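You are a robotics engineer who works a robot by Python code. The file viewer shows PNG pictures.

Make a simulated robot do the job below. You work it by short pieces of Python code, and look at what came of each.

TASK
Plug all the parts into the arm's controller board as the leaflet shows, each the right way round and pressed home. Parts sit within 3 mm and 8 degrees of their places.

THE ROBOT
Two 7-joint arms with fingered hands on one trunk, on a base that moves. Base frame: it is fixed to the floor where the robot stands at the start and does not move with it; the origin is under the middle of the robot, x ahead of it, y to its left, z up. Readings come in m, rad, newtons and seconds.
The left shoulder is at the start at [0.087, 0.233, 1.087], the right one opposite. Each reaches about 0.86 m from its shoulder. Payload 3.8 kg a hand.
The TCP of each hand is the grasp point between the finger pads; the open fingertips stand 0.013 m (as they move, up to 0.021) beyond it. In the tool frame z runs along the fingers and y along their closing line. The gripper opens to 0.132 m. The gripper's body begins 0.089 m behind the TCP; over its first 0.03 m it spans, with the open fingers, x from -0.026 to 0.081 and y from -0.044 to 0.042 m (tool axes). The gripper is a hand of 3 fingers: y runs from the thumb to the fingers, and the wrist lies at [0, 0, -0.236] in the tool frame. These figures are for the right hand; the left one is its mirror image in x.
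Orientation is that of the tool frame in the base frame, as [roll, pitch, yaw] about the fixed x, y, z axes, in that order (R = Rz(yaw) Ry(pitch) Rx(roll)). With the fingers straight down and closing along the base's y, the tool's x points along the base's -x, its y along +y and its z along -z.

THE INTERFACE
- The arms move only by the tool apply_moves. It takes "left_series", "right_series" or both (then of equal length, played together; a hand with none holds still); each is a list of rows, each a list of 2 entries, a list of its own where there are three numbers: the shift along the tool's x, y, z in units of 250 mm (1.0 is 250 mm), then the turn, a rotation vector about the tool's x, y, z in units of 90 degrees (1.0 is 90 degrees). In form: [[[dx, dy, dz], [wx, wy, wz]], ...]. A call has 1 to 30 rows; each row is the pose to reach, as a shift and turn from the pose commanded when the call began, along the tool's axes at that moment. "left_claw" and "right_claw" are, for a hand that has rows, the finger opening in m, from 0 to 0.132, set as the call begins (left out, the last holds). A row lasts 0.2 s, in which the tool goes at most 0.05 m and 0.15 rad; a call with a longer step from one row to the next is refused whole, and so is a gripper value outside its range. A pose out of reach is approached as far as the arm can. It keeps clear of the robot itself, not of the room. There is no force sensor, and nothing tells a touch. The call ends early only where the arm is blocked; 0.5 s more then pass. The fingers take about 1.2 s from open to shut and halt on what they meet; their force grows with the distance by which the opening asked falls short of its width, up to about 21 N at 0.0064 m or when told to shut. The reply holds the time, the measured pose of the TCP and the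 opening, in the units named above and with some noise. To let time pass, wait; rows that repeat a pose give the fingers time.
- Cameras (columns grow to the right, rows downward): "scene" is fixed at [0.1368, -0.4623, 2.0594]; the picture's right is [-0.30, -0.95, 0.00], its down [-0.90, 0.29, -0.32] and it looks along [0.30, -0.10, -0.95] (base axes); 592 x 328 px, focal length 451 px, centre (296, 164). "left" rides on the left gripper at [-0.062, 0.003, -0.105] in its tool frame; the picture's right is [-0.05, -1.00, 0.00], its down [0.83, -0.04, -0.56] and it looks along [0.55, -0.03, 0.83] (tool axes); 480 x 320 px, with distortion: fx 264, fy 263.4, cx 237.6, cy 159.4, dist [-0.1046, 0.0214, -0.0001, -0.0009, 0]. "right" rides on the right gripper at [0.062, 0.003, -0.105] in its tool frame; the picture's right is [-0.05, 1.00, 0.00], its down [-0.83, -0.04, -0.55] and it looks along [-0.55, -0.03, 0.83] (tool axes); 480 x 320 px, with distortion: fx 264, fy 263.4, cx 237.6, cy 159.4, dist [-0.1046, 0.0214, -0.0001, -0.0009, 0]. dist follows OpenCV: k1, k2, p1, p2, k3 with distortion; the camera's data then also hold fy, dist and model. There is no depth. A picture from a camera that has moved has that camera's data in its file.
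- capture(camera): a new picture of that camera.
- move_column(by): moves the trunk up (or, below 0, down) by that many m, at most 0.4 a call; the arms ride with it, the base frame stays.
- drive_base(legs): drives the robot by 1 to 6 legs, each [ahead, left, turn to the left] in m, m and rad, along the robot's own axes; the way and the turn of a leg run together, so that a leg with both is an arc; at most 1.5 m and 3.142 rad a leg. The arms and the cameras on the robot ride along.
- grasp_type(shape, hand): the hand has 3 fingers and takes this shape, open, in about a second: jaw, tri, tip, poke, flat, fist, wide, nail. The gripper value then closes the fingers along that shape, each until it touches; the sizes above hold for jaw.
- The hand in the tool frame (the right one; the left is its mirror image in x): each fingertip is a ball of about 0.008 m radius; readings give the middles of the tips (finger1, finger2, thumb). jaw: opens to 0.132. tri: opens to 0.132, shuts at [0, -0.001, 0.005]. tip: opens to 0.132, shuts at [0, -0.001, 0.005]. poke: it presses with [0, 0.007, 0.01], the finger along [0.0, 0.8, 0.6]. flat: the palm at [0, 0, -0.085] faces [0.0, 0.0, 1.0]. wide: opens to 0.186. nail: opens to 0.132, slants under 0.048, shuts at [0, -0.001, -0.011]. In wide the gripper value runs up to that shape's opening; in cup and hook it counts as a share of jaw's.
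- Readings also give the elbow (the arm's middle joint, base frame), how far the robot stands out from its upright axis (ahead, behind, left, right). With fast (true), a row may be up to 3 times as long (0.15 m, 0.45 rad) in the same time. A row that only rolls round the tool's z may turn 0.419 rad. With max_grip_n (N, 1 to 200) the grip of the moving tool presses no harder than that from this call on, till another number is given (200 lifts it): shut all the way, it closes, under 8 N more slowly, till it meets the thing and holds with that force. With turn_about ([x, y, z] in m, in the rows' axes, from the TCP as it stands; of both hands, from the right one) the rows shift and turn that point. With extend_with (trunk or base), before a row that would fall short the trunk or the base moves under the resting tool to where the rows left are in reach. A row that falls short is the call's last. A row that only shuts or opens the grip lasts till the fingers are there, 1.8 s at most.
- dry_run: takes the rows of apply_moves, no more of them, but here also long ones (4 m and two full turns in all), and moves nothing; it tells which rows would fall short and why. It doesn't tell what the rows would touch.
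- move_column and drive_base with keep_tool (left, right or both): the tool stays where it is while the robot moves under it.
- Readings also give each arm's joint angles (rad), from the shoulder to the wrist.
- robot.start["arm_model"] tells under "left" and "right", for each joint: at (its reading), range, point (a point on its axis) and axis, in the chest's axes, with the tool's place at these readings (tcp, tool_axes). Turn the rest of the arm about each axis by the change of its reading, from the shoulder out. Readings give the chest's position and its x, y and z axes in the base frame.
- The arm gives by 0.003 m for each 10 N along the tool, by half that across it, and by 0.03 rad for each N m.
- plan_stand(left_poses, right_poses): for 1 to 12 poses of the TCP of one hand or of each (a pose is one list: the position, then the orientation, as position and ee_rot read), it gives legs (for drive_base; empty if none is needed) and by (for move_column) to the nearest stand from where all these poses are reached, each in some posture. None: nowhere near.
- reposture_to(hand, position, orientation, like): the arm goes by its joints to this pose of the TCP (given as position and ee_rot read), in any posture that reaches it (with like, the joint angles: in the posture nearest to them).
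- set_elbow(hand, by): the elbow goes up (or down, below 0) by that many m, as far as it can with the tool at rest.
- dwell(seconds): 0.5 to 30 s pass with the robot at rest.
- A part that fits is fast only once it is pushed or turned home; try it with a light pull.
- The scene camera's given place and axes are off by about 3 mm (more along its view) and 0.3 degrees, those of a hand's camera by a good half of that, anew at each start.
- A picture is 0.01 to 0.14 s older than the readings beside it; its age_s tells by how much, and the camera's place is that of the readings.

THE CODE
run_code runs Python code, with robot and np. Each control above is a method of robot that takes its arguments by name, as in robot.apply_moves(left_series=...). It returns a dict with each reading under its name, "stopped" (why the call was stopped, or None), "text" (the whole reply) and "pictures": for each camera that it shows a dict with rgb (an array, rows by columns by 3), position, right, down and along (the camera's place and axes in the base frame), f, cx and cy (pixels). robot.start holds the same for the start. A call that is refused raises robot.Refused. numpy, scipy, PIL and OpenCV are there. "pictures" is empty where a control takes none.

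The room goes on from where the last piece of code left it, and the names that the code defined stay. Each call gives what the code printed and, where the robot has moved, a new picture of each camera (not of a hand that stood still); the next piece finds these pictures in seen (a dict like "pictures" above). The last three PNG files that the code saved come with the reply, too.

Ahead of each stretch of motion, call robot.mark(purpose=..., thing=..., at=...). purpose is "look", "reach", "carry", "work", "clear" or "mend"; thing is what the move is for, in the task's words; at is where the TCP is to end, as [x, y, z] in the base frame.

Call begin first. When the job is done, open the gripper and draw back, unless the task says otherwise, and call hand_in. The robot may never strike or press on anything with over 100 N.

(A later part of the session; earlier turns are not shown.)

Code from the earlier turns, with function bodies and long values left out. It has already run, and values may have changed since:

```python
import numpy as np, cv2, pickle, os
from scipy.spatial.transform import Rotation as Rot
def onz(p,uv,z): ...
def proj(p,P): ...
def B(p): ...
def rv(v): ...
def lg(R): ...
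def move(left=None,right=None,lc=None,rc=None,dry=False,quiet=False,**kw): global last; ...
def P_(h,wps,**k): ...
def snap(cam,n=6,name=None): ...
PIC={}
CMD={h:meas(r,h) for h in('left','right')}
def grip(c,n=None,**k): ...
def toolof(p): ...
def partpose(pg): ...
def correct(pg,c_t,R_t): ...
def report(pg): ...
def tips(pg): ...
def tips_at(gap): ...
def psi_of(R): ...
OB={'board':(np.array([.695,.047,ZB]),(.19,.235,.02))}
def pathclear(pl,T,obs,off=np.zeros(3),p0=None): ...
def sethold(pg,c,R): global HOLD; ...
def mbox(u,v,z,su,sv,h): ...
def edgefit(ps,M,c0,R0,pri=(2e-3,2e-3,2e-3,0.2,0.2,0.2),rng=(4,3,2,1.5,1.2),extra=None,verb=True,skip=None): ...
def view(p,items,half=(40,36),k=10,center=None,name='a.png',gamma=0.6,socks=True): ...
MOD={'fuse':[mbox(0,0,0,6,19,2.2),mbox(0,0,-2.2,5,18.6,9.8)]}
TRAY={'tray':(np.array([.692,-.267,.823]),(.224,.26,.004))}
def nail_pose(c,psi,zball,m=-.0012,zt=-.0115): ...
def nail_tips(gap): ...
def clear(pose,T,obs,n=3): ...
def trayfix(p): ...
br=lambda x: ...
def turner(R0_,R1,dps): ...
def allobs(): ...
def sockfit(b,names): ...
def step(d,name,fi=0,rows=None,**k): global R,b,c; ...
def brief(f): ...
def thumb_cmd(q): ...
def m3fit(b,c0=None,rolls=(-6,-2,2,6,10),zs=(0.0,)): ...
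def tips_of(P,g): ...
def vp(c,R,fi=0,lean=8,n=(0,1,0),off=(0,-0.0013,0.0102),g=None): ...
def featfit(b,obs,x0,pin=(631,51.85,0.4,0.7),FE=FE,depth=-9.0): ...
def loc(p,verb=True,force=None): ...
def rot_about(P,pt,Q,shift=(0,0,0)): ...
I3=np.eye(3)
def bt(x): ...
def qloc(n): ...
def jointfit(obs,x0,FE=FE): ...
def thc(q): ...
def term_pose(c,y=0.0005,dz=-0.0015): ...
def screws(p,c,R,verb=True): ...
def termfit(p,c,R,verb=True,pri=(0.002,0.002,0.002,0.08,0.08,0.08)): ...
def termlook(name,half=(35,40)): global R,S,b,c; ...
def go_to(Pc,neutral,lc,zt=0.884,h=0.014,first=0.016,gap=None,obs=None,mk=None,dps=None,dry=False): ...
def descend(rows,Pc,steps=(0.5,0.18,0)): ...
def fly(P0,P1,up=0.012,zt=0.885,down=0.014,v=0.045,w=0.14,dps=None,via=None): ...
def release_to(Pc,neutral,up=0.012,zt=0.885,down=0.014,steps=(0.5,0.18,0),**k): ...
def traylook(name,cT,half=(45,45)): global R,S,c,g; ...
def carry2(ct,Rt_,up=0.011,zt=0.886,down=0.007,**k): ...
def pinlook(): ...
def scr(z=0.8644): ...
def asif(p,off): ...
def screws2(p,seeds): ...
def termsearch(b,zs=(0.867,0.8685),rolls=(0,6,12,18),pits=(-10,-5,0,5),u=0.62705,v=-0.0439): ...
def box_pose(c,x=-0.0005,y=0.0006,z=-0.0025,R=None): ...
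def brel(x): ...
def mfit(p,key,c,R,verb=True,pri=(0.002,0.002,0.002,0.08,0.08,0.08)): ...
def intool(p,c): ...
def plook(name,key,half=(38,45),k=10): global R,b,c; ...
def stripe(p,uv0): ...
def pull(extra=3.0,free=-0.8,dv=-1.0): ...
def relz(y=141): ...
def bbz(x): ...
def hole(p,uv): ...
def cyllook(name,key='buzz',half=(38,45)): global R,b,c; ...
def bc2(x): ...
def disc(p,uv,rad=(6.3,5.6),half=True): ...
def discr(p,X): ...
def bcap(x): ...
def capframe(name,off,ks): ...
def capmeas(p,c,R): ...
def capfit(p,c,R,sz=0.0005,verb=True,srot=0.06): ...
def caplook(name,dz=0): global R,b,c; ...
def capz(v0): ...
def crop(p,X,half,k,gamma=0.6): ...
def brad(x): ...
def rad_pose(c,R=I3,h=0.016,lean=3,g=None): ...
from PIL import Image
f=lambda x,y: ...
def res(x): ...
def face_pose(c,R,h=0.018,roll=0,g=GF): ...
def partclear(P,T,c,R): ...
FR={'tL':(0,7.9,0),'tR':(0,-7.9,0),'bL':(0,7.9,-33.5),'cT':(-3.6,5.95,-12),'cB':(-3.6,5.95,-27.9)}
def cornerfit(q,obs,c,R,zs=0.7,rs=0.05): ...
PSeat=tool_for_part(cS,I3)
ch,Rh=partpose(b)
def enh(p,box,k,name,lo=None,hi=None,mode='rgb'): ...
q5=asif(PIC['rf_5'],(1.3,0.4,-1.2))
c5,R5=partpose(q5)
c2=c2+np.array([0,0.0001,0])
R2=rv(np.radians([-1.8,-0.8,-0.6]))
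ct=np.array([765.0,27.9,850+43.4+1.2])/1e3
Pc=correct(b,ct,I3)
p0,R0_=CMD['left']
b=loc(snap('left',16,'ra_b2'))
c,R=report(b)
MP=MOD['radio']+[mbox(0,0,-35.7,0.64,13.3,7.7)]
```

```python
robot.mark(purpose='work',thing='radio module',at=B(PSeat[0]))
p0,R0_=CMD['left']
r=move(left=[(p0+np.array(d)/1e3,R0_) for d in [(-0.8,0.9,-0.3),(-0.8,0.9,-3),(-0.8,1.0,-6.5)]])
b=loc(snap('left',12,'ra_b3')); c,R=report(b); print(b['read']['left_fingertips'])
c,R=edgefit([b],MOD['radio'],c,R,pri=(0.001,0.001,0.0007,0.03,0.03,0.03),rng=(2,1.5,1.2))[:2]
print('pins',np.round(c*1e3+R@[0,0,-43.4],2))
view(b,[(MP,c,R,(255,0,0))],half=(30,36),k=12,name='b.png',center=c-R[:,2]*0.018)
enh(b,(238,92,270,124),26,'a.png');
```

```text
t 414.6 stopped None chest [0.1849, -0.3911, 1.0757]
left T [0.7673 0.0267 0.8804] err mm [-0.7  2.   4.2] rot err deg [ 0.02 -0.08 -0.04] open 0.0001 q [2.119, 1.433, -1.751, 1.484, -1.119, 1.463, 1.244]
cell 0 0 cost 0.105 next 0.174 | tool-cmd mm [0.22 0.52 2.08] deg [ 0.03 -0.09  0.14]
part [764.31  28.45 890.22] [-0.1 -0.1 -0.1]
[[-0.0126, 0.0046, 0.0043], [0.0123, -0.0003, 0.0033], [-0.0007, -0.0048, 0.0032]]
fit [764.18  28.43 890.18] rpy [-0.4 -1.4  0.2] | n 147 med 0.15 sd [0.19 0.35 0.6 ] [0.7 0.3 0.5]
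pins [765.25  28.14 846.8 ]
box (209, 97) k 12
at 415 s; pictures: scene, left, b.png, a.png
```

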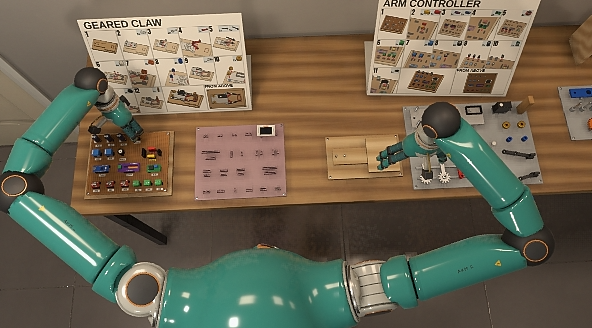

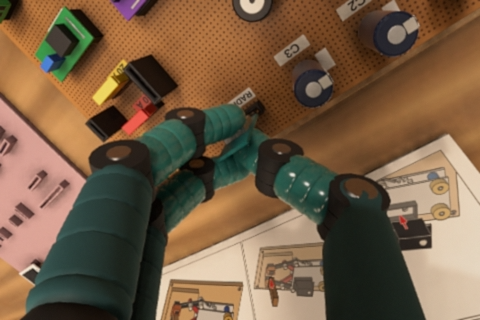

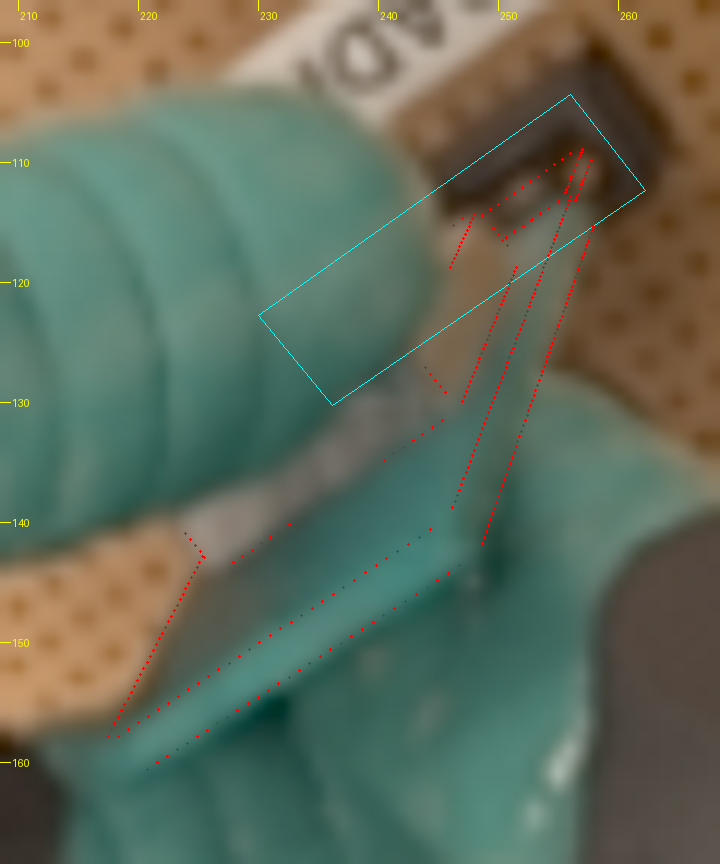

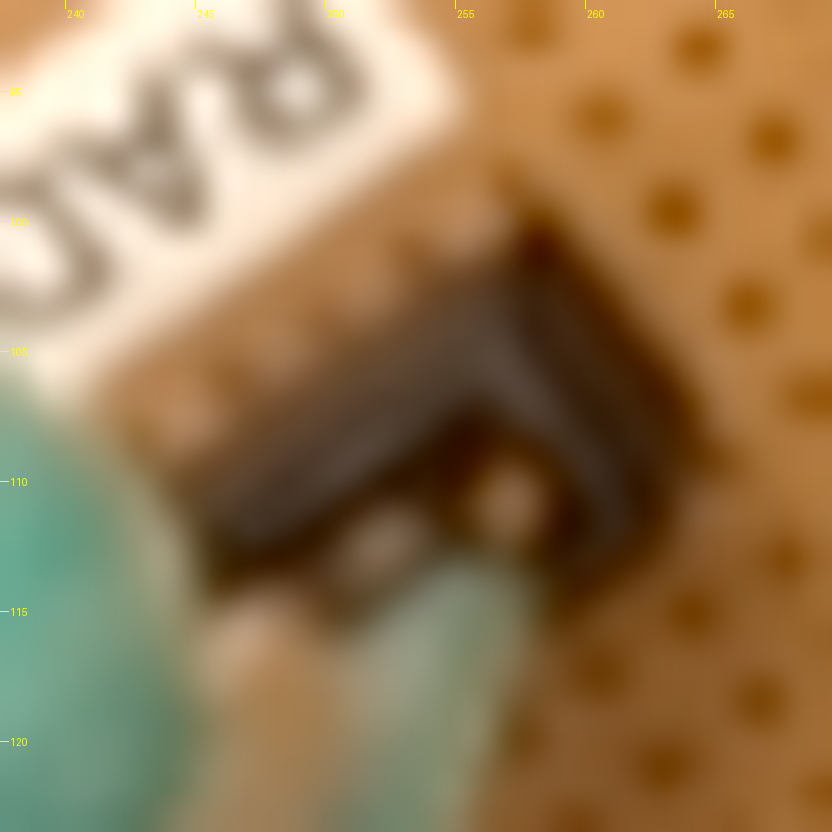

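```python
p0,R0_=CMD['left']
r=move(left=[(p0+np.array(d)/1e3,R0_) for d in [(0.5,0,-2.5),(0.8,0,-5.5),(0.9,0,-8),(1.0,0,-10)]])
b=loc(snap('left',12,'ra_b4')); c,R=report(b); print(b['read']['left_fingertips'])
c,R=edgefit([b],MOD['radio'],c,R,pri=(0.0015,0.0015,0.0015,0.03,0.03,0.03),rng=(3,2,1.5,1.2))[:2]
print('pins',np.round(c*1e3+R@[0,0,-43.4],2))
view(b,[(MP,c,R,(255,0,0))],half=(30,36),k=12,name='b.png',center=c-R[:,2]*0.018)
enh(b,(238,97,270,129),26,'a.png');
```

```text
t 415.7 stopped None chest [0.1852, -0.3907, 1.0761]
left T [0.7684 0.026  0.8734] err mm [-0.5  1.3  7.2] rot err deg [ 0.06 -0.12  0.07] open 0.0001 q [2.103, 1.428, -1.751, 1.48, -1.122, 1.449, 1.243]
cell 0 0 cost 0.103 next 0.166 | tool-cmd mm [-0.09  0.58  5.38] deg [ 0.03 -0.11  0.19]
part [765.    28.5  883.52] [-0.2 -0.1 -0. ]
[[-0.0126, 0.0046, 0.0043], [0.0123, -0.0003, 0.0033], [0.0002, -0.0045, 0.0016]]
fit [765.4   28.31 883.81] rpy [-1.1  0.  -0.2] | n 157 med 0.18 sd [0.31 0.5  0.96] [0.7 0.4 0.6]
pins [765.39  27.51 840.42]
box (209, 98) k 12
at 416 s; pictures: scene, left, b.png, a.png
```

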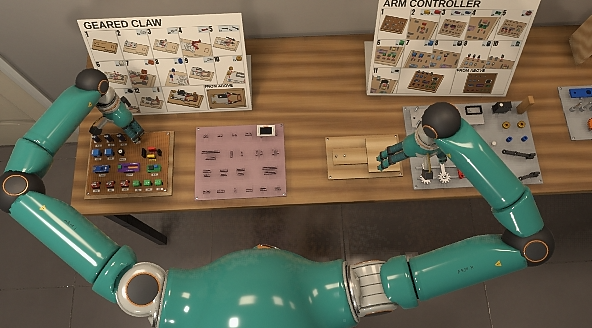

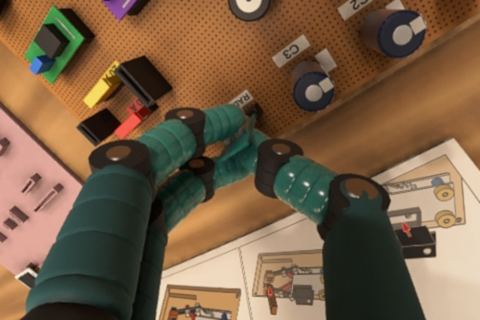

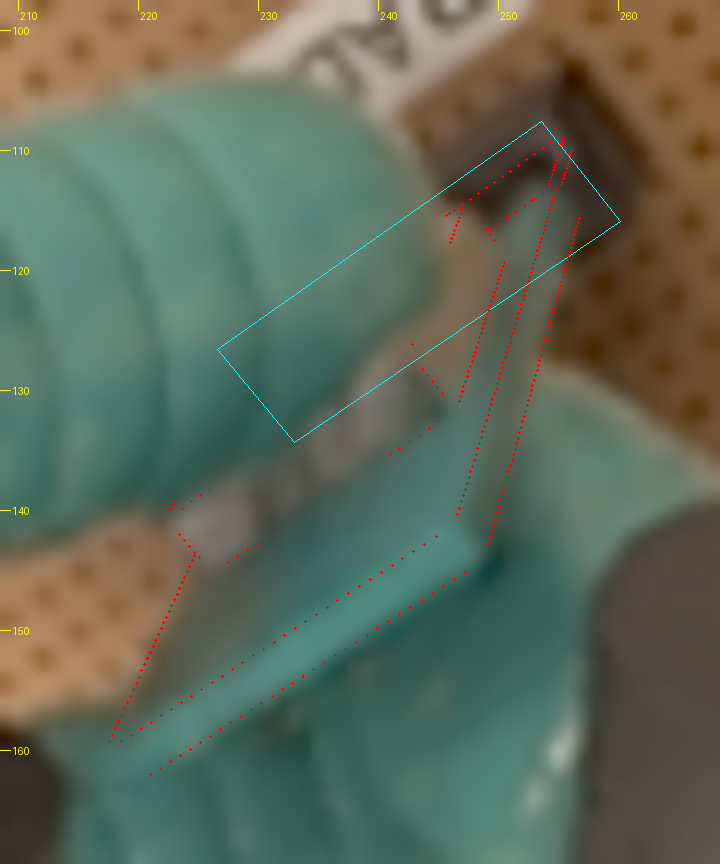

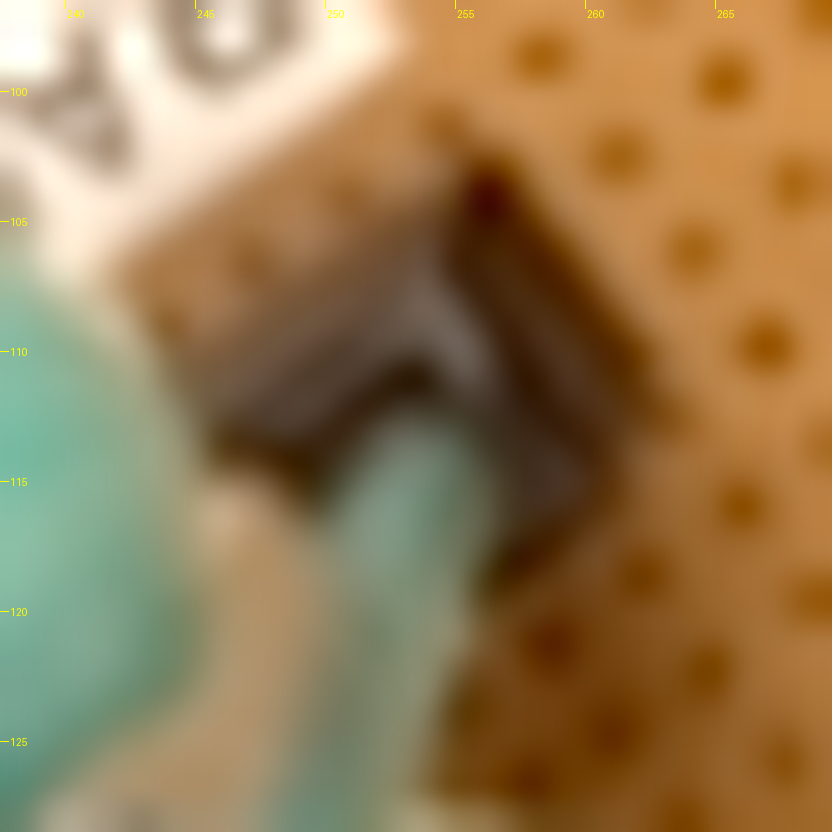

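```python
t_before=toolof(b)[0]
p0,R0_=CMD['left']
r=move(left=[(p0+np.array(d)/1e3,R0_) for d in [(0,-0.1,-1.2),(0,-0.2,-2.2)]])
b=loc(snap('left',12,'ra_b5')); c,R=report(b); print(b['read']['left_fingertips'],'tool moved',np.round((toolof(b)[0]-t_before)*1e3,2))
c,R=edgefit([b],MOD['radio'],c+[0,0,.001],R,pri=(0.0015,0.0015,0.003,0.03,0.03,0.03),rng=(3,2,1.5,1.2))[:2]
cc,RR=edgefit([b],MOD['radio'],np.array([765.05,27.9,885.5])/1e3,I3,pri=(0.0002,0.0002,0.003,0.005,0.005,0.02),rng=(3,2,1.5,1.2))[:2]
view(b,[(MOD['radio'],cc,RR,(255,0,0))],half=(30,36),k=12,name='b.png',center=c-R[:,2]*0.018)
```

```text
t 416.2 stopped None chest [0.185, -0.3907, 1.0761]
left T [0.7684 0.0259 0.8731] err mm [-0.5  1.4  9.1] rot err deg [ 0.06 -0.12  0.07] open 0.0001 q [2.103, 1.428, -1.751, 1.48, -1.122, 1.449, 1.243]
cell 0 0 cost 0.103 next 0.166 | tool-cmd mm [-0.08  0.63  7.25] deg [ 0.06 -0.15  0.21]
part [765.    28.35 883.19] [-0.1 -0.2 -0. ]
[[-0.0126, 0.0046, 0.0043], [0.0123, -0.0003, 0.0033], [0.0002, -0.0045, 0.0016]] tool moved [ 0.01 -0.14 -0.33]
fit [765.23  28.46 884.29] rpy [-1.2  0.  -0.5] | n 157 med 0.21 sd [0.39 0.64 1.22] [0.7 0.4 0.6]
fit [765.26  28.05 884.15] rpy [-0.   0.  -0.2] | n 162 med 0.26 sd [0.12 0.17 0.4 ] [0.3 0.2 0.5]
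box (209, 98) k 12
at 416 s; pictures: scene, b.png
```

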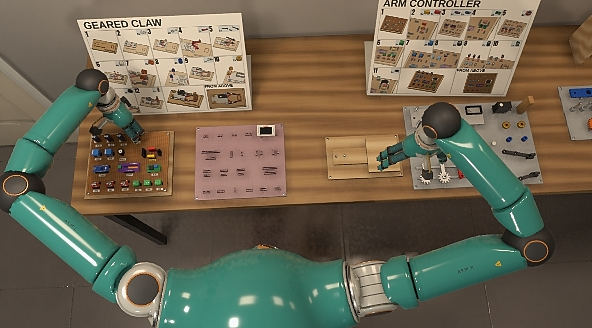

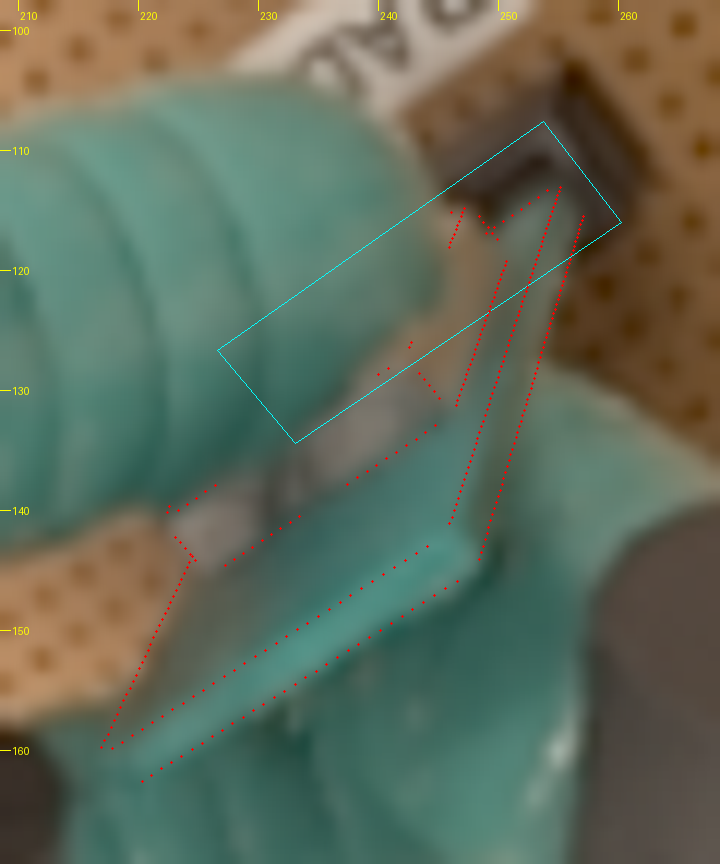

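```python
r=pull(3.0,-0.35,0.0)
b=loc(snap('left',12,'ra_b6')); c,R=report(b); print(b['read']['left_fingertips'])
cc,RR=edgefit([b],MOD['radio'],np.array([765.2,28.0,884.5])/1e3,I3,pri=(0.0002,0.0002,0.003,0.02,0.02,0.02),rng=(3,2,1.5,1.2))[:2]
view(b,[(MOD['radio'],cc,RR,(255,0,0))],half=(30,36),k=12,name='b.png',center=c-R[:,2]*0.018)
enh(b,(238,97,270,129),26,'a.png');
```

```text
cell 0 0 cost 0.103 next 0.171 | tool-cmd mm [-0.1  0.7 -1.4] deg [0.07 0.09 0.14]
part [765.02  28.43 885.16] [-0.1  0.1 -0.1]
[[-0.0126, 0.0046, 0.0043], [0.0123, -0.0003, 0.0033], [-0.0004, -0.0054, 0.0028]]
fit [765.47  28.17 884.42] rpy [-0.2  0.3  0.3] | n 151 med 0.26 sd [0.13 0.18 0.45] [0.6 0.3 0.6]
box (209, 97) k 12
at 417 s; pictures: scene, b.png, a.png
```

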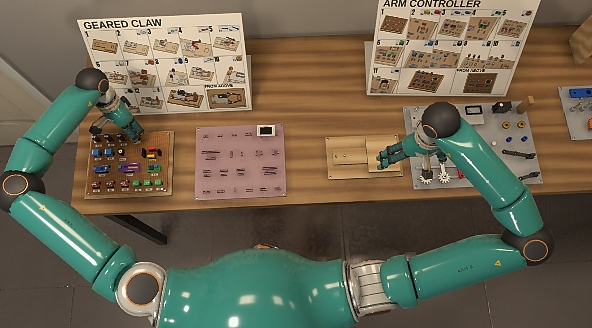

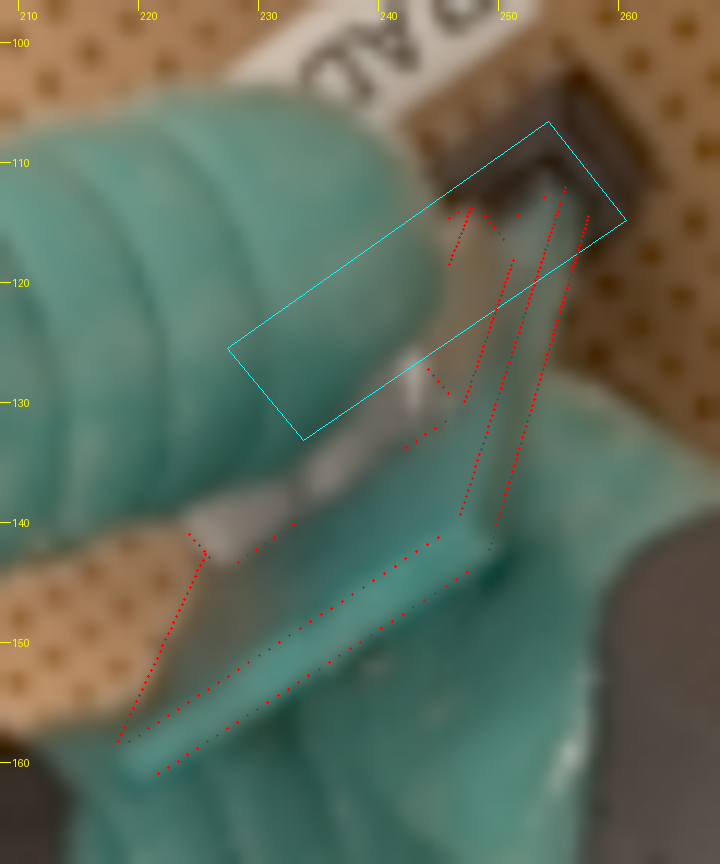

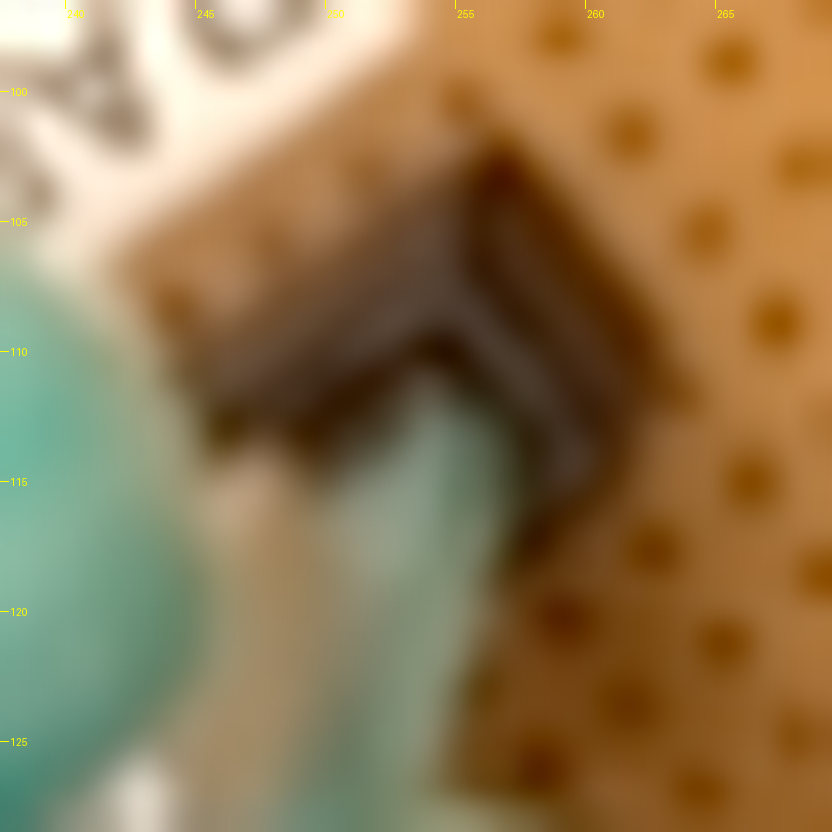

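```python
OB['rad']=(np.array([.7652,.028,.8846]),np.array([.0016,.0158,.035])); OB['radcan']=(np.array([.763,.028,.8726]),np.array([.0028,.0119,.016]))
for k in('radio0','radio1'): TRAY.pop(k,None)
for k in PIC:
    if k.startswith(('servo','cpu','5v','v5','5V','sv_')) and 'read' in PIC[k]:
        t=np.array(PIC[k]['read']['left_fingertips'])
        if t[2][2]<-.004: print(k,np.round(t[:,1:]*1e3,1).ravel().tolist(),end=' | ')
print()
for nm in ['rf_0','ra_h']:
    qq=trayfix(PIC[nm]); co,Ro=edgefit([qq],MOD['oled'],np.array([.7777,-.3456,.8337]),rv(np.radians([0,0,-1.7])),pri=(0.003,0.003,0.0003,0.005,0.005,0.06))[:2]
    # rectified top view
    X,Y=np.meshgrid(np.arange(22,-22,-.08),np.arange(32,-32,-.08),indexing='ij')
    W=co+(np.stack([X,Y,0*X],-1).reshape(-1,3)/1e3)@Ro.T; uv=proj(qq,W).reshape(X.shape+(2,)).astype(np.float32)
    import cv2
    im=cv2.remap(qq['rgb'].astype(np.float32),uv[...,0],uv[...,1],cv2.INTER_CUBIC)
    im=Image.fromarray(np.clip((im-60)*1.3,0,255).astype(np.uint8))
    from PIL import ImageDraw
    d=ImageDraw.Draw(im)
    for x in range(-20,21,5): d.line([(0,(22-x)/.08),(12,(22-x)/.08)],fill=(0,0,255)); d.text((14,(22-x)/.08-5),str(x),fill=(0,0,255))
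    for y in range(-30,31,5): d.line([((32-y)/.08,0),((32-y)/.08,12)],fill=(0,0,255)); d.text(((32-y)/.08-5,14),str(y),fill=(0,0,255))
    d.line([(0,22/.08),(800,22/.08)],fill=(255,0,0))
    im.save(nm+'.png')
```

```text
servo_g [14.1, -11.0, 16.7, -10.4, -19.8, -12.6] | servo_u2 [30.6, -10.0, 30.9, -11.2, -34.6, -7.6] | servo_u3 [29.3, -11.4, 30.9, -11.2, -32.0, -12.0] | servo_u4 [29.3, -11.4, 30.9, -11.2, -32.0, -12.0] | servo_u5 [29.3, -11.4, 30.9, -11.2, -32.0, -12.0] | servo_h2 [25.3, -11.5, 25.4, -11.9, -27.2, -12.7] | servo_b [15.3, -10.2, 16.7, -10.4, -19.8, -12.6] | servo_b2 [14.8, -10.5, 16.7, -10.4, -18.9, -12.5] | servo_b3 [15.8, -9.7, 16.7, -10.4, -19.6, -13.8] | sv_now [15.8, -9.7, 16.7, -10.4, -19.6, -13.8] | sv_p2 [15.8, -9.7, 16.7, -10.4, -19.6, -13.8] | sv_p3 [15.9, -12.6, 16.1, -11.9, -20.3, -14.1] | sv_pull [15.0, -9.8, 15.6, -10.4, -18.9, -11.7] | sv_free [23.1, -9.7, 22.8, -10.8, -23.7, -11.7] | sv_top [13.2, -12.2, 13.2, -11.2, -14.1, -12.5] | cpu_h [22.7, -10.9, 23.3, -11.5, -24.2, -11.8] | cpu_g [11.5, -12.0, 19.5, -12.5, -17.6, -12.2] | cpu_g2 [12.0, -10.0, 18.2, -12.2, -17.6, -12.2] | cpu_g3 [12.0, -10.0, 16.4, -13.7, -15.9, -11.9] | cpu_g4 [12.0, -10.0, 15.1, -11.8, -16.4, -11.3] | cpu_b [12.0, -10.0, 15.1, -11.8, -16.4, -11.3] | cpu_b2 [12.0, -10.0, 13.5, -12.7, -17.3, -11.1] | cpu_b3 [12.0, -10.0, 12.3, -14.5, -15.6, -12.0] | cpu_b4 [12.8, -11.5, 13.9, -13.9, -16.1, -12.7] | cpu_b5 [12.8, -11.5, 12.5, -14.6, -15.8, -12.0] | cpu_pull [12.4, -9.5, 18.1, -12.6, -16.2, -11.3] | cpu_out [21.8, -10.3, 20.6, -11.0, -21.9, -12.0] | 
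fit [ 777.7  -345.61  833.69] rpy [-0.1 -0.1 -1.7] | n 518 med 0.20 sd [0.12 0.18 0.24] [0.2 0.2 0.2]
fit [ 778.53 -345.32  834.16] rpy [-0.5  0.1 -1.9] | n 466 med 0.26 sd [0.07 0.12 0.24] [0.2 0.3 0.2]
at 417 s; pictures: rf_0.png, ra_h.png
```

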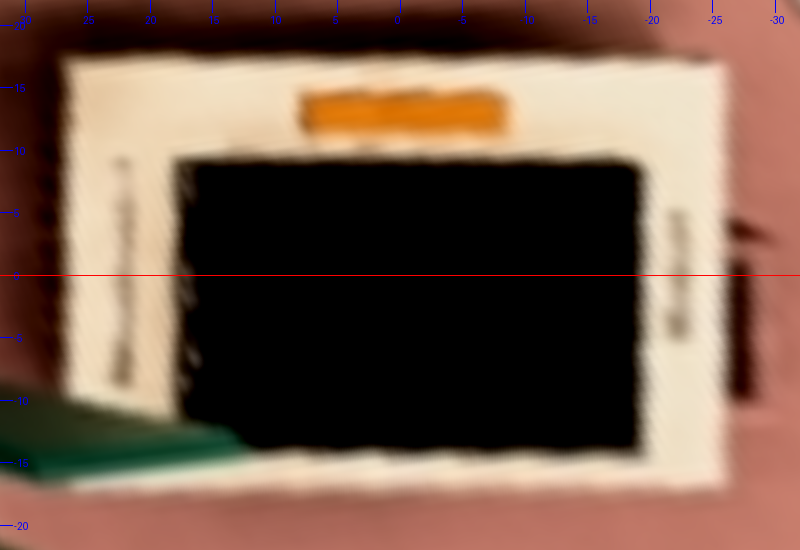

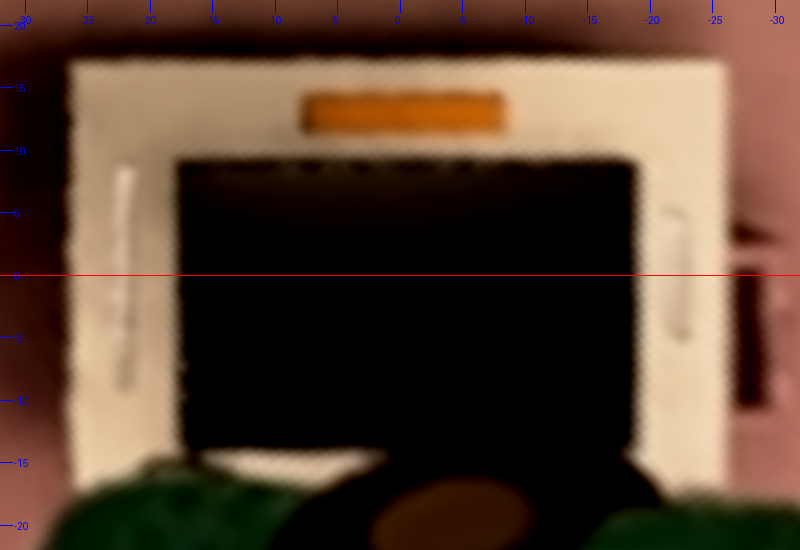

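```python
TRAY['hoL']=(np.array([.771,-.331,.8313]),np.array([.0225,.0055,.0083])); TRAY['hoS']=(np.array([.7715,-.375,.8313]),np.array([.0145,.0055,.0083]))
cD=np.array([.7777,-.3456,.8337]); RD=rv(np.radians([0,0,-1.7]))
cDS=np.array([.7170,-.0199,.8677])
PD=nail_pose(cD+RD@[0,0.003,0],-1.7,cD[2]+0.0066); PDS=nail_pose(cDS+[0,0.003,0],0,cDS[2]+0.0066)
obsD={k:v for k,v in allobs().items() if k not in('oled','oledS')}
for g in (0.045,0.062): print(g,clear(PD,nail_tips(g),obsD),clear((PDS[0]-[0,0,.0015],PDS[1]),nail_tips(g),obsD))
print(np.round(PD[0]*1e3,1),np.round(PDS[0]*1e3,1))
p0,R0_=CMD['left']; pn=p0+np.array([0,0,-0.0011])
hv=(np.array([PD[0][0],PD[0][1],0.868]),PD[1])
dps=-1.7-(psi_of(R0_)%360); print(dps)
Rs=turner(R0_,hv[1],dps)
rows=[(pn,R0_),(pn+[0,0,.006],R0_),(pn+[0,0,.020],R0_)]
save=CMD['left']; CMD['left']=rows[-1]
rows+=P_('left',[(pn+[0,-0.004,0.036],Rs(.02),.02),(np.array([.770,-.04,.918]),Rs(.18)),(np.array([.777,-.29,.895]),Rs(.86)),(hv[0]+[0,0.008,0.008],Rs(.985)),(hv[0],Rs(1),.015)],v=0.045,w=0.148)
CMD['left']=save
print(len(rows))
for p in rows: print(np.round(p[0]*1e3,1),round(psi_of(p[1]),1),clear(p,tips_at(0.037),allobs(),1))
```

```text
0.045 [(3.6, 'hoL', 'th'), (6.0, 'tray', 'f1'), (19.5, 'hoS', 'f1')] [(1.6, 'Fyel_b', 'th'), (2.4, 'Fred_b', 'f1'), (4.7, '5Vi_b', 'th')]
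0.062 [(6.0, 'tray', 'f1'), (6.8, 'hoL', 'th'), (26.4, 'hoS', 'f1')] [(4.7, '5Vi_b', 'th'), (9.1, '5Vt_b', 'th'), (9.5, '5V_b', 'th')]
[ 779.  -342.6  828.8] [718.2 -16.9 862.8]
-229.29999999999998
32
[768.9  24.5 873.5] -132.4 [(5.7, 'radcan_b', 'f1')]
[768.9  24.5 879.5] -132.4 [(6.5, 'rad_b', 'th')]
[768.9  24.5 893.5] -132.4 [(6.6, 'rad_b', 'th')]
[768.9  22.6 900. ] -134.4 [(8.8, 'rad_b', 'th')]
[769.   14.  909.7] -140.8 [(16.1, 'rad_b', 'th')]
[769.3   0.3 912.3] -149.2 [(21.1, 'rad_b', 'th')]
[769.5 -13.7 914.3] -157.8 [(31.8, 'rad_b', 'th')]
[769.8 -27.8 916.3] -166.3 [(44.1, 'rad_b', 'f1')]
[770.1 -41.7 917.4] -174.8 [(46.5, 'Fred_b', 'f1')]
[770.4 -55.5 916.6] 176.6 [(47.5, 'Fred_b', 'f1')]
[770.8 -69.2 915.3] 168.0 [(49.2, 'oled1_b', 'f1')]
[771.2 -82.8 914.1] 159.4 [(52.8, 'oled1_b', 'f1')]
[771.6 -96.5 912.8] 150.8 [(57.9, 'board_b', 'f1')]
[ 772.  -110.2  911.5] 142.3 [(58.3, 'board_b', 'f1')]
[ 772.3 -123.9  910.3] 133.7 [(61.7, 'board_b', 'f1')]
[ 772.7 -137.6  909. ] 125.2 [(68.0, 'board_b', 'f1')]
[ 773.1 -151.2  907.8] 116.6 [(68.2, 'tray', 'th')]
[ 773.5 -164.9  906.5] 108.1 [(67.2, 'tray', 'th')]
[ 773.9 -178.6  905.2] 99.6 [(66.1, 'tray', 'th')]
[ 774.3 -192.3  904. ] 91.1 [(65.1, 'tray', 'th')]
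[ 774.6 -206.   902.7] 82.6 [(64.0, 'tray', 'th')]
[ 775.  -219.6  901.5] 74.1 [(63.0, 'tray', 'th')]
[ 775.4 -233.3  900.2] 65.6 [(59.6, 'hradio', 'th')]
[ 775.8 -247.   899. ] 57.1 [(54.3, 'hradio', 'th')]
[ 776.2 -260.7  897.7] 48.6 [(51.8, 'hradio', 'th')]
[ 776.6 -274.4  896.4] 40.1 [(51.0, 'hradio', 'th')]
[ 777.  -288.   894.6] 31.6 [(48.9, 'oled', 'th')]
[ 777.5 -301.4  890.2] 23.1 [(42.4, 'oled', 'f1')]
[ 778.1 -314.7  884.5] 14.5 [(35.1, 'oled', 'f1')]
[ 778.7 -327.9  878.7] 6.1 [(29.1, 'oled', 'f2')]
[ 779.  -338.9  871.6] 0.0 [(21.9, 'oled', 'f2')]
[ 779.  -342.6  868. ] -1.7 [(18.3, 'oled', 'f1')]
at 417 s; pictures: none, as the robot has not moved
```

```python
rows=[(pn,R0_),(pn+[0,0,.006],R0_),(pn+[0,0,.020],R0_)]
save=CMD['left']; CMD['left']=rows[-1]
rows+=P_('left',[(pn+[0,-0.003,0.037],Rs(.015),.018),(np.array([.770,-.04,.918]),Rs(.17)),(np.array([.777,-.29,.895]),Rs(.87)),(hv[0]+[0,0.008,0.008],Rs(.988)),(hv[0],Rs(1),.015)],v=0.045,w=0.19)
CMD['left']=save
print(len(rows),[round(psi_of(p[1])) for p in rows],pathclear(rows,tips_at(0.037),allobs()))
try: r=move(left=rows,dry=True,fast=True)
except Exception as e:
    print(e); r=move(left=rows,dry=True)
r=move(left=[rows[8],rows[14],rows[20],rows[-1],PD,(PD[0]+[0,0,.06],PD[1]),(PDS[0]+[0,0,.03],PDS[1]),(PDS[0]-[0,0,.012],PDS[1])],dry=True)
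```

```text
27 [-132, -132, -132, -134, -139, -150, -160, -171, 178, 167, 156, 146, 135, 124, 113, 103, 92, 81, 70, 60, 49, 38, 28, 17, 6, 0, -2] ((5.7, 'radcan_b', 'f1'), (18.3, 'oled', 'f1'))
27 rows; every row is in reach
left fingertips at the last pose, as now bent (base frame): [[0.663, -0.547, 0.863], [0.665, -0.522, 0.865], [0.657, -0.532, 0.865]]
8 rows; every row is in reach
left fingertips at the last pose, as now bent (base frame): [[0.69, -0.216, 0.846], [0.692, -0.192, 0.848], [0.684, -0.202, 0.848]]
at 417 s; pictures: scene
```

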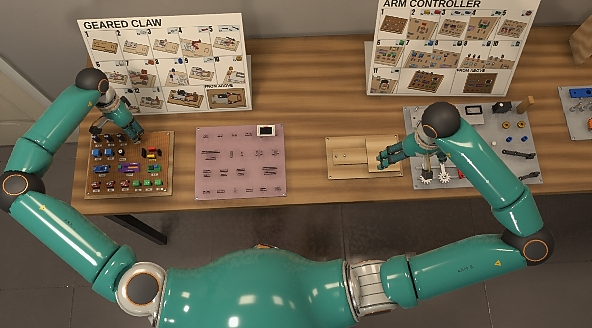

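```python
robot.mark(purpose='reach',thing='display',at=B(PD[0]))
r=move(left=rows,lc=0.020,fast=True)
b=snap('left',8,'ol_h'); q=asif(b,(1.0,0,-1.0))
try:
    qt=trayfix(b); print('trayfix',np.round((toolof(qt)[0]-b['cmd'][0])*1e3,2),np.round(np.degrees(lg(toolof(qt)[1]@b['cmd'][1].T)),2))
except Exception as e: print(e)
if r['stopped'] is None:
    g=robot.grasp_type(shape='nail',hand='left'); print(g['stopped'],g['left_fingertips'])
    b=snap('left',8,'ol_h2'); q=asif(b,(1.0,0,-1.0))
    c,R=edgefit([q],MOD['oled'],cD,RD,pri=(0.003,0.003,0.001,0.005,0.005,0.03))[:2]
    view(q,[(MOD['oled'],c,R,(255,0,0))],half=(55,55),k=8,name='a.png',socks=False)
```

```text
t 422.8 stopped None chest [0.1851, -0.3909, 1.0729]
left T [ 0.7803 -0.3413  0.8687] err mm [1.4 1.3 0.7] rot err deg [ 0.4  -0.16  0.14] open 0.0197 q [2.124, 0.618, -1.449, 1.388, -1.414, 1.492, -1.951]
trayfix [ 1.27  0.51 -1.16] [ 0.44 -0.06  0.25]
None [[-0.0126, 0.0726, 0.0056], [0.0112, 0.072, 0.0066], [0.0004, -0.0747, 0.0042]]
fit [ 778.24 -344.55  833.31] rpy [ 0.3 -0.1 -1.6] | n 411 med 0.27 sd [0.04 0.11 0.26] [0.2 0.3 0.2]
box (185, 56) k 8
at 424 s; pictures: scene, left, a.png
```

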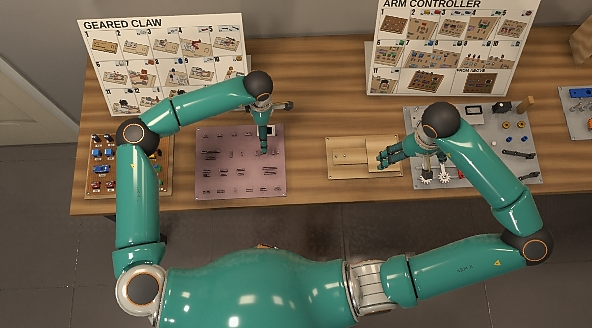

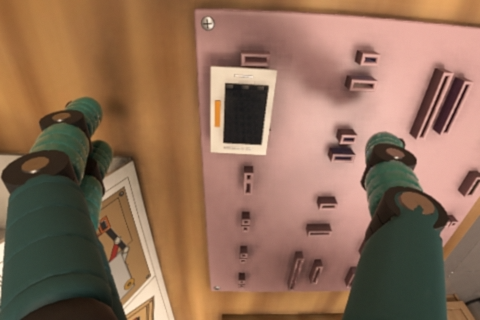

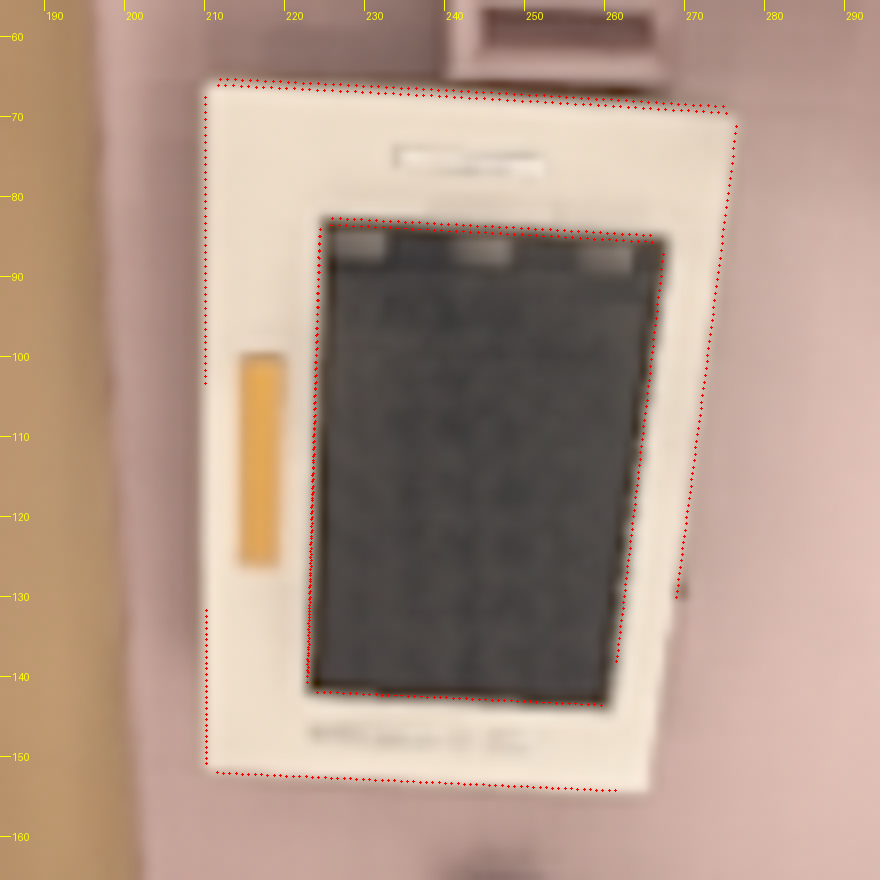

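```python
qt=trayfix(b); tt,Rt=toolof(qt); offD=tt-b['cmd'][0]; print(np.round(offD*1e3,2),np.round(np.degrees(lg(Rt@b['cmd'][1].T)),2))
cD,RD=edgefit([qt],MOD['oled'],cD,RD,pri=(0.003,0.003,0.0005,0.005,0.005,0.03))[:2]
yaw=Rot.from_matrix(RD).as_euler('xyz',degrees=True)[2]
PD=nail_pose(cD+RD@[0,0.0025,0],yaw,0.8337+0.0066)
Pc=(PD[0]-offD-[0,0,0.0],PD[1]); print(np.round(Pc[0]*1e3,1))
p0=CMD['left'][0]; dz=p0[2]-Pc[0][2]
rows=[(np.array([Pc[0][0],Pc[0][1],Pc[0][2]+dz*s]),Pc[1]) for s in (0.96,0.88,0.74,0.55,0.34,0.15,0.04,0)]
r=move(left=rows,lc=0.044)
b=snap('left',8,'ol_g0'); q=asif(b,offD*1e3)
try:
    qt=trayfix(b); print('trayfix',np.round((toolof(qt)[0]-b['cmd'][0])*1e3,2),np.round(np.degrees(lg(toolof(qt)[1]@b['cmd'][1].T)),2))
except Exception as e: print(e)
c,R=edgefit([q],MOD['oled'],cD,RD,pri=(0.003,0.003,0.002,0.01,0.01,0.03))[:2]
Tc=tips(q);print('tips in the part frame',np.round((Tc-c)@R*1e3,1).tolist(),b['read']['left_fingertips'])
view(q,[(MOD['oled'],c,R,(255,0,0))],half=(75,70),k=6,name='a.png',socks=False)
```

```text
[ 0.79  1.32 -1.14] [ 0.37 -0.16  0.31]
fit [ 778.09 -343.26  833.36] rpy [ 0.2 -0.1 -1.4] | n 411 med 0.28 sd [0.04 0.1  0.23] [0.2 0.3 0.2]
[ 778.6 -342.1  829.9]
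t 425.7 stopped None chest [0.1851, -0.3909, 1.0729]
left T [ 0.7796 -0.3393  0.8296] err mm [ 1.   2.8 -0.3] rot err deg [ 0.28 -0.21 -0.12] open 0.0448 q [2.065, 0.604, -1.475, 1.395, -1.461, 1.436, -1.941]
trayfix [ 1.01  1.11 -1.79] [ 0.44 -0.01 -0.01]
fit [ 778.12 -343.68  834.15] rpy [ 0.  -0.5 -1.7] | n 460 med 0.23 sd [0.03 0.09 0.16] [0.2 0.4 0.1]
tips [[804.8, -354.1, 840.6], [805.8, -330.6, 840.3], [748.9, -340.0, 836.6]]
tips in the part frame [[27.0, -9.6, 6.2], [27.3, 13.9, 5.9], [-29.3, 2.8, 2.7]] [[-0.0126, 0.0258, -0.0118], [0.0109, 0.0262, -0.0114], [0.0, -0.0304, -0.0079]]
box (165, 74) k 6
at 426 s; pictures: scene, left, a.png
```

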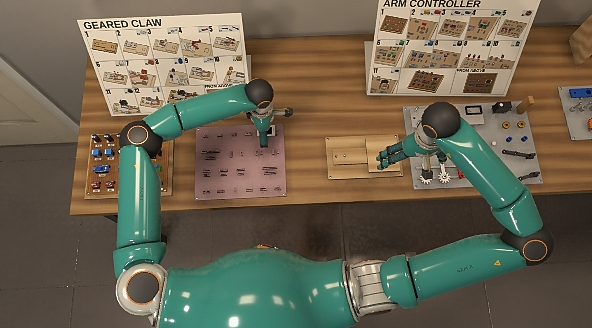

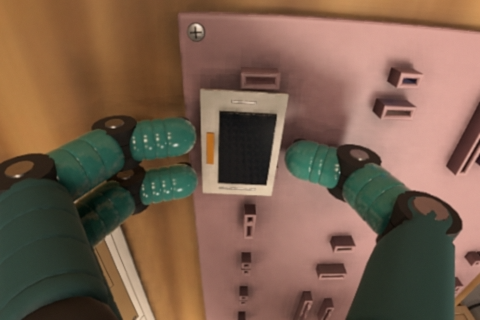

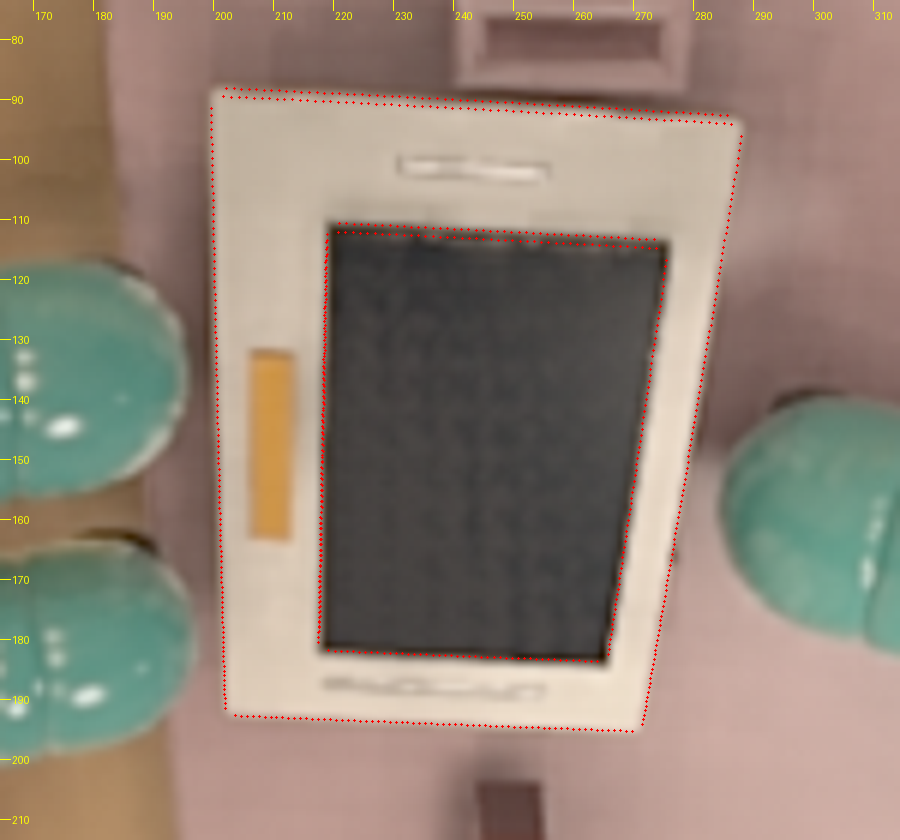

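```python
r=grip(0.0,7)
b=snap('left',8,'ol_g1'); q=asif(b,offD*1e3)
c,R=edgefit([q],MOD['oled'],c,R,pri=(0.003,0.003,0.002,0.05,0.05,0.05))[:2]
Tc=tips(q);print('tips in the part frame',np.round((Tc-c)@R*1e3,1).tolist())
view(q,[(MOD['oled'],c,R,(255,0,0))],half=(75,70),k=6,name='a.png',socks=False)
```

```text
t 427.1 stopped None chest [0.1849, -0.3908, 1.073]
left T [ 0.7789 -0.3405  0.8307] err mm [0.3 1.6 0.8] rot err deg [ 0.28 -0.21 -0.12] open 0.0255 q [2.066, 0.604, -1.475, 1.396, -1.461, 1.436, -1.941]
tips [[-0.0121, 0.0194, -0.0105], [0.0119, 0.0189, -0.0107], [0.0, -0.0252, -0.0126]]
fit [ 777.88 -347.22  839.31] rpy [-5.   1.2 -0.1] | n 306 med 0.21 sd [0.06 0.15 0.27] [0.3 0.4 0.2]
tips [[798.4, -353.4, 839.3], [798.5, -329.4, 839.6], [754.1, -340.2, 841.4]]
tips in the part frame [[20.5, -6.2, -0.1], [20.6, 17.7, 2.3], [-23.8, 6.8, 2.1]]
box (166, 73) k 6
at 427 s; pictures: scene, left, a.png
```

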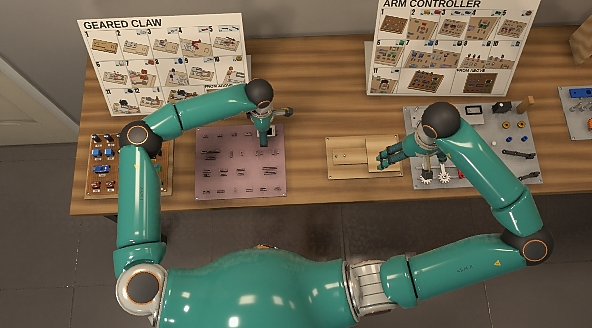

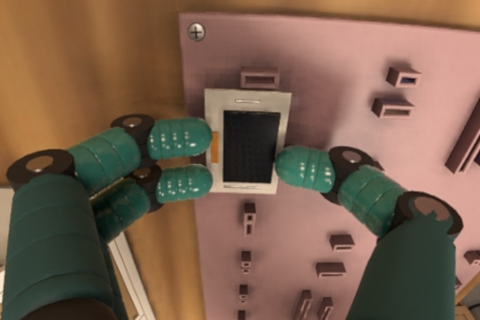

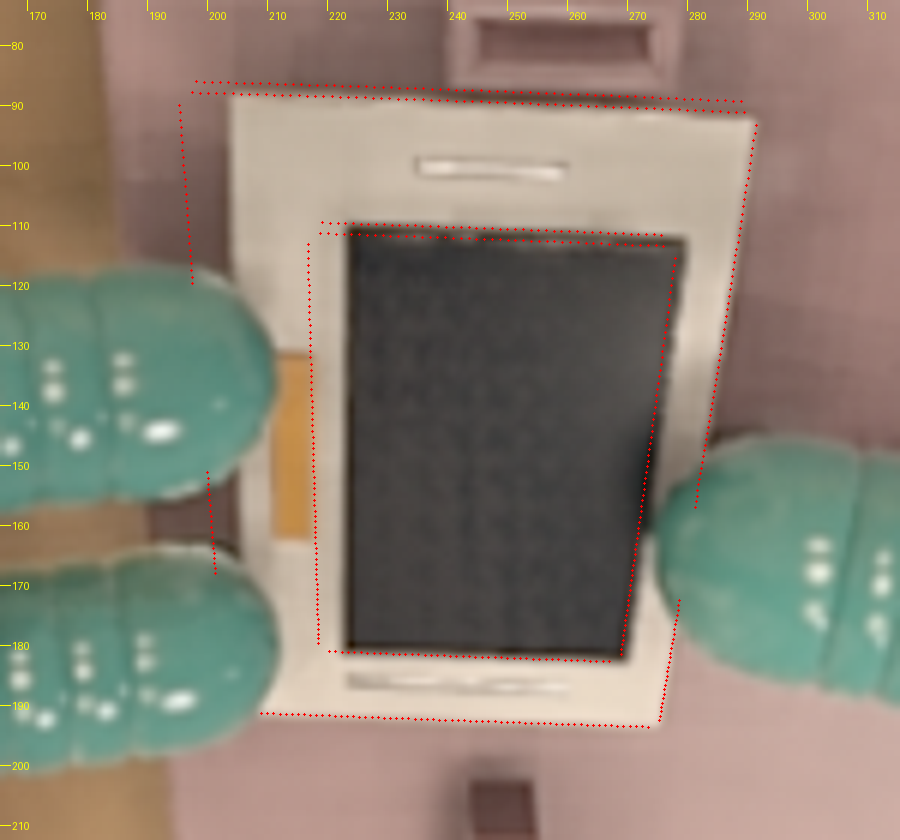

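```python
c,R=edgefit([q],MOD['oled'],np.array([.7764,-.3441,.8341]),rv(np.radians([0,0,-1.7])),pri=(0.002,0.002,0.001,0.03,0.03,0.03),rng=(3,2,1.5,1.2))[:2]
Tc=tips(q);print('tips in the part frame',np.round((Tc-c)@R*1e3,1).tolist())
view(q,[(MOD['oled'],c,R,(255,0,0))],half=(75,70),k=6,name='a.png',socks=False)
```

```text
fit [ 776.17 -343.59  832.81] rpy [ 0.3 -0.5 -0.7] | n 402 med 0.22 sd [0.03 0.11 0.2 ] [0.2 0.5 0.1]
tips [[798.4, -353.4, 839.3], [798.5, -329.4, 839.6], [754.1, -340.2, 841.4]]
tips in the part frame [[22.4, -9.5, 6.3], [22.2, 14.5, 6.5], [-22.0, 3.2, 8.7]]
box (169, 73) k 6
at 427 s; pictures: a.png
```

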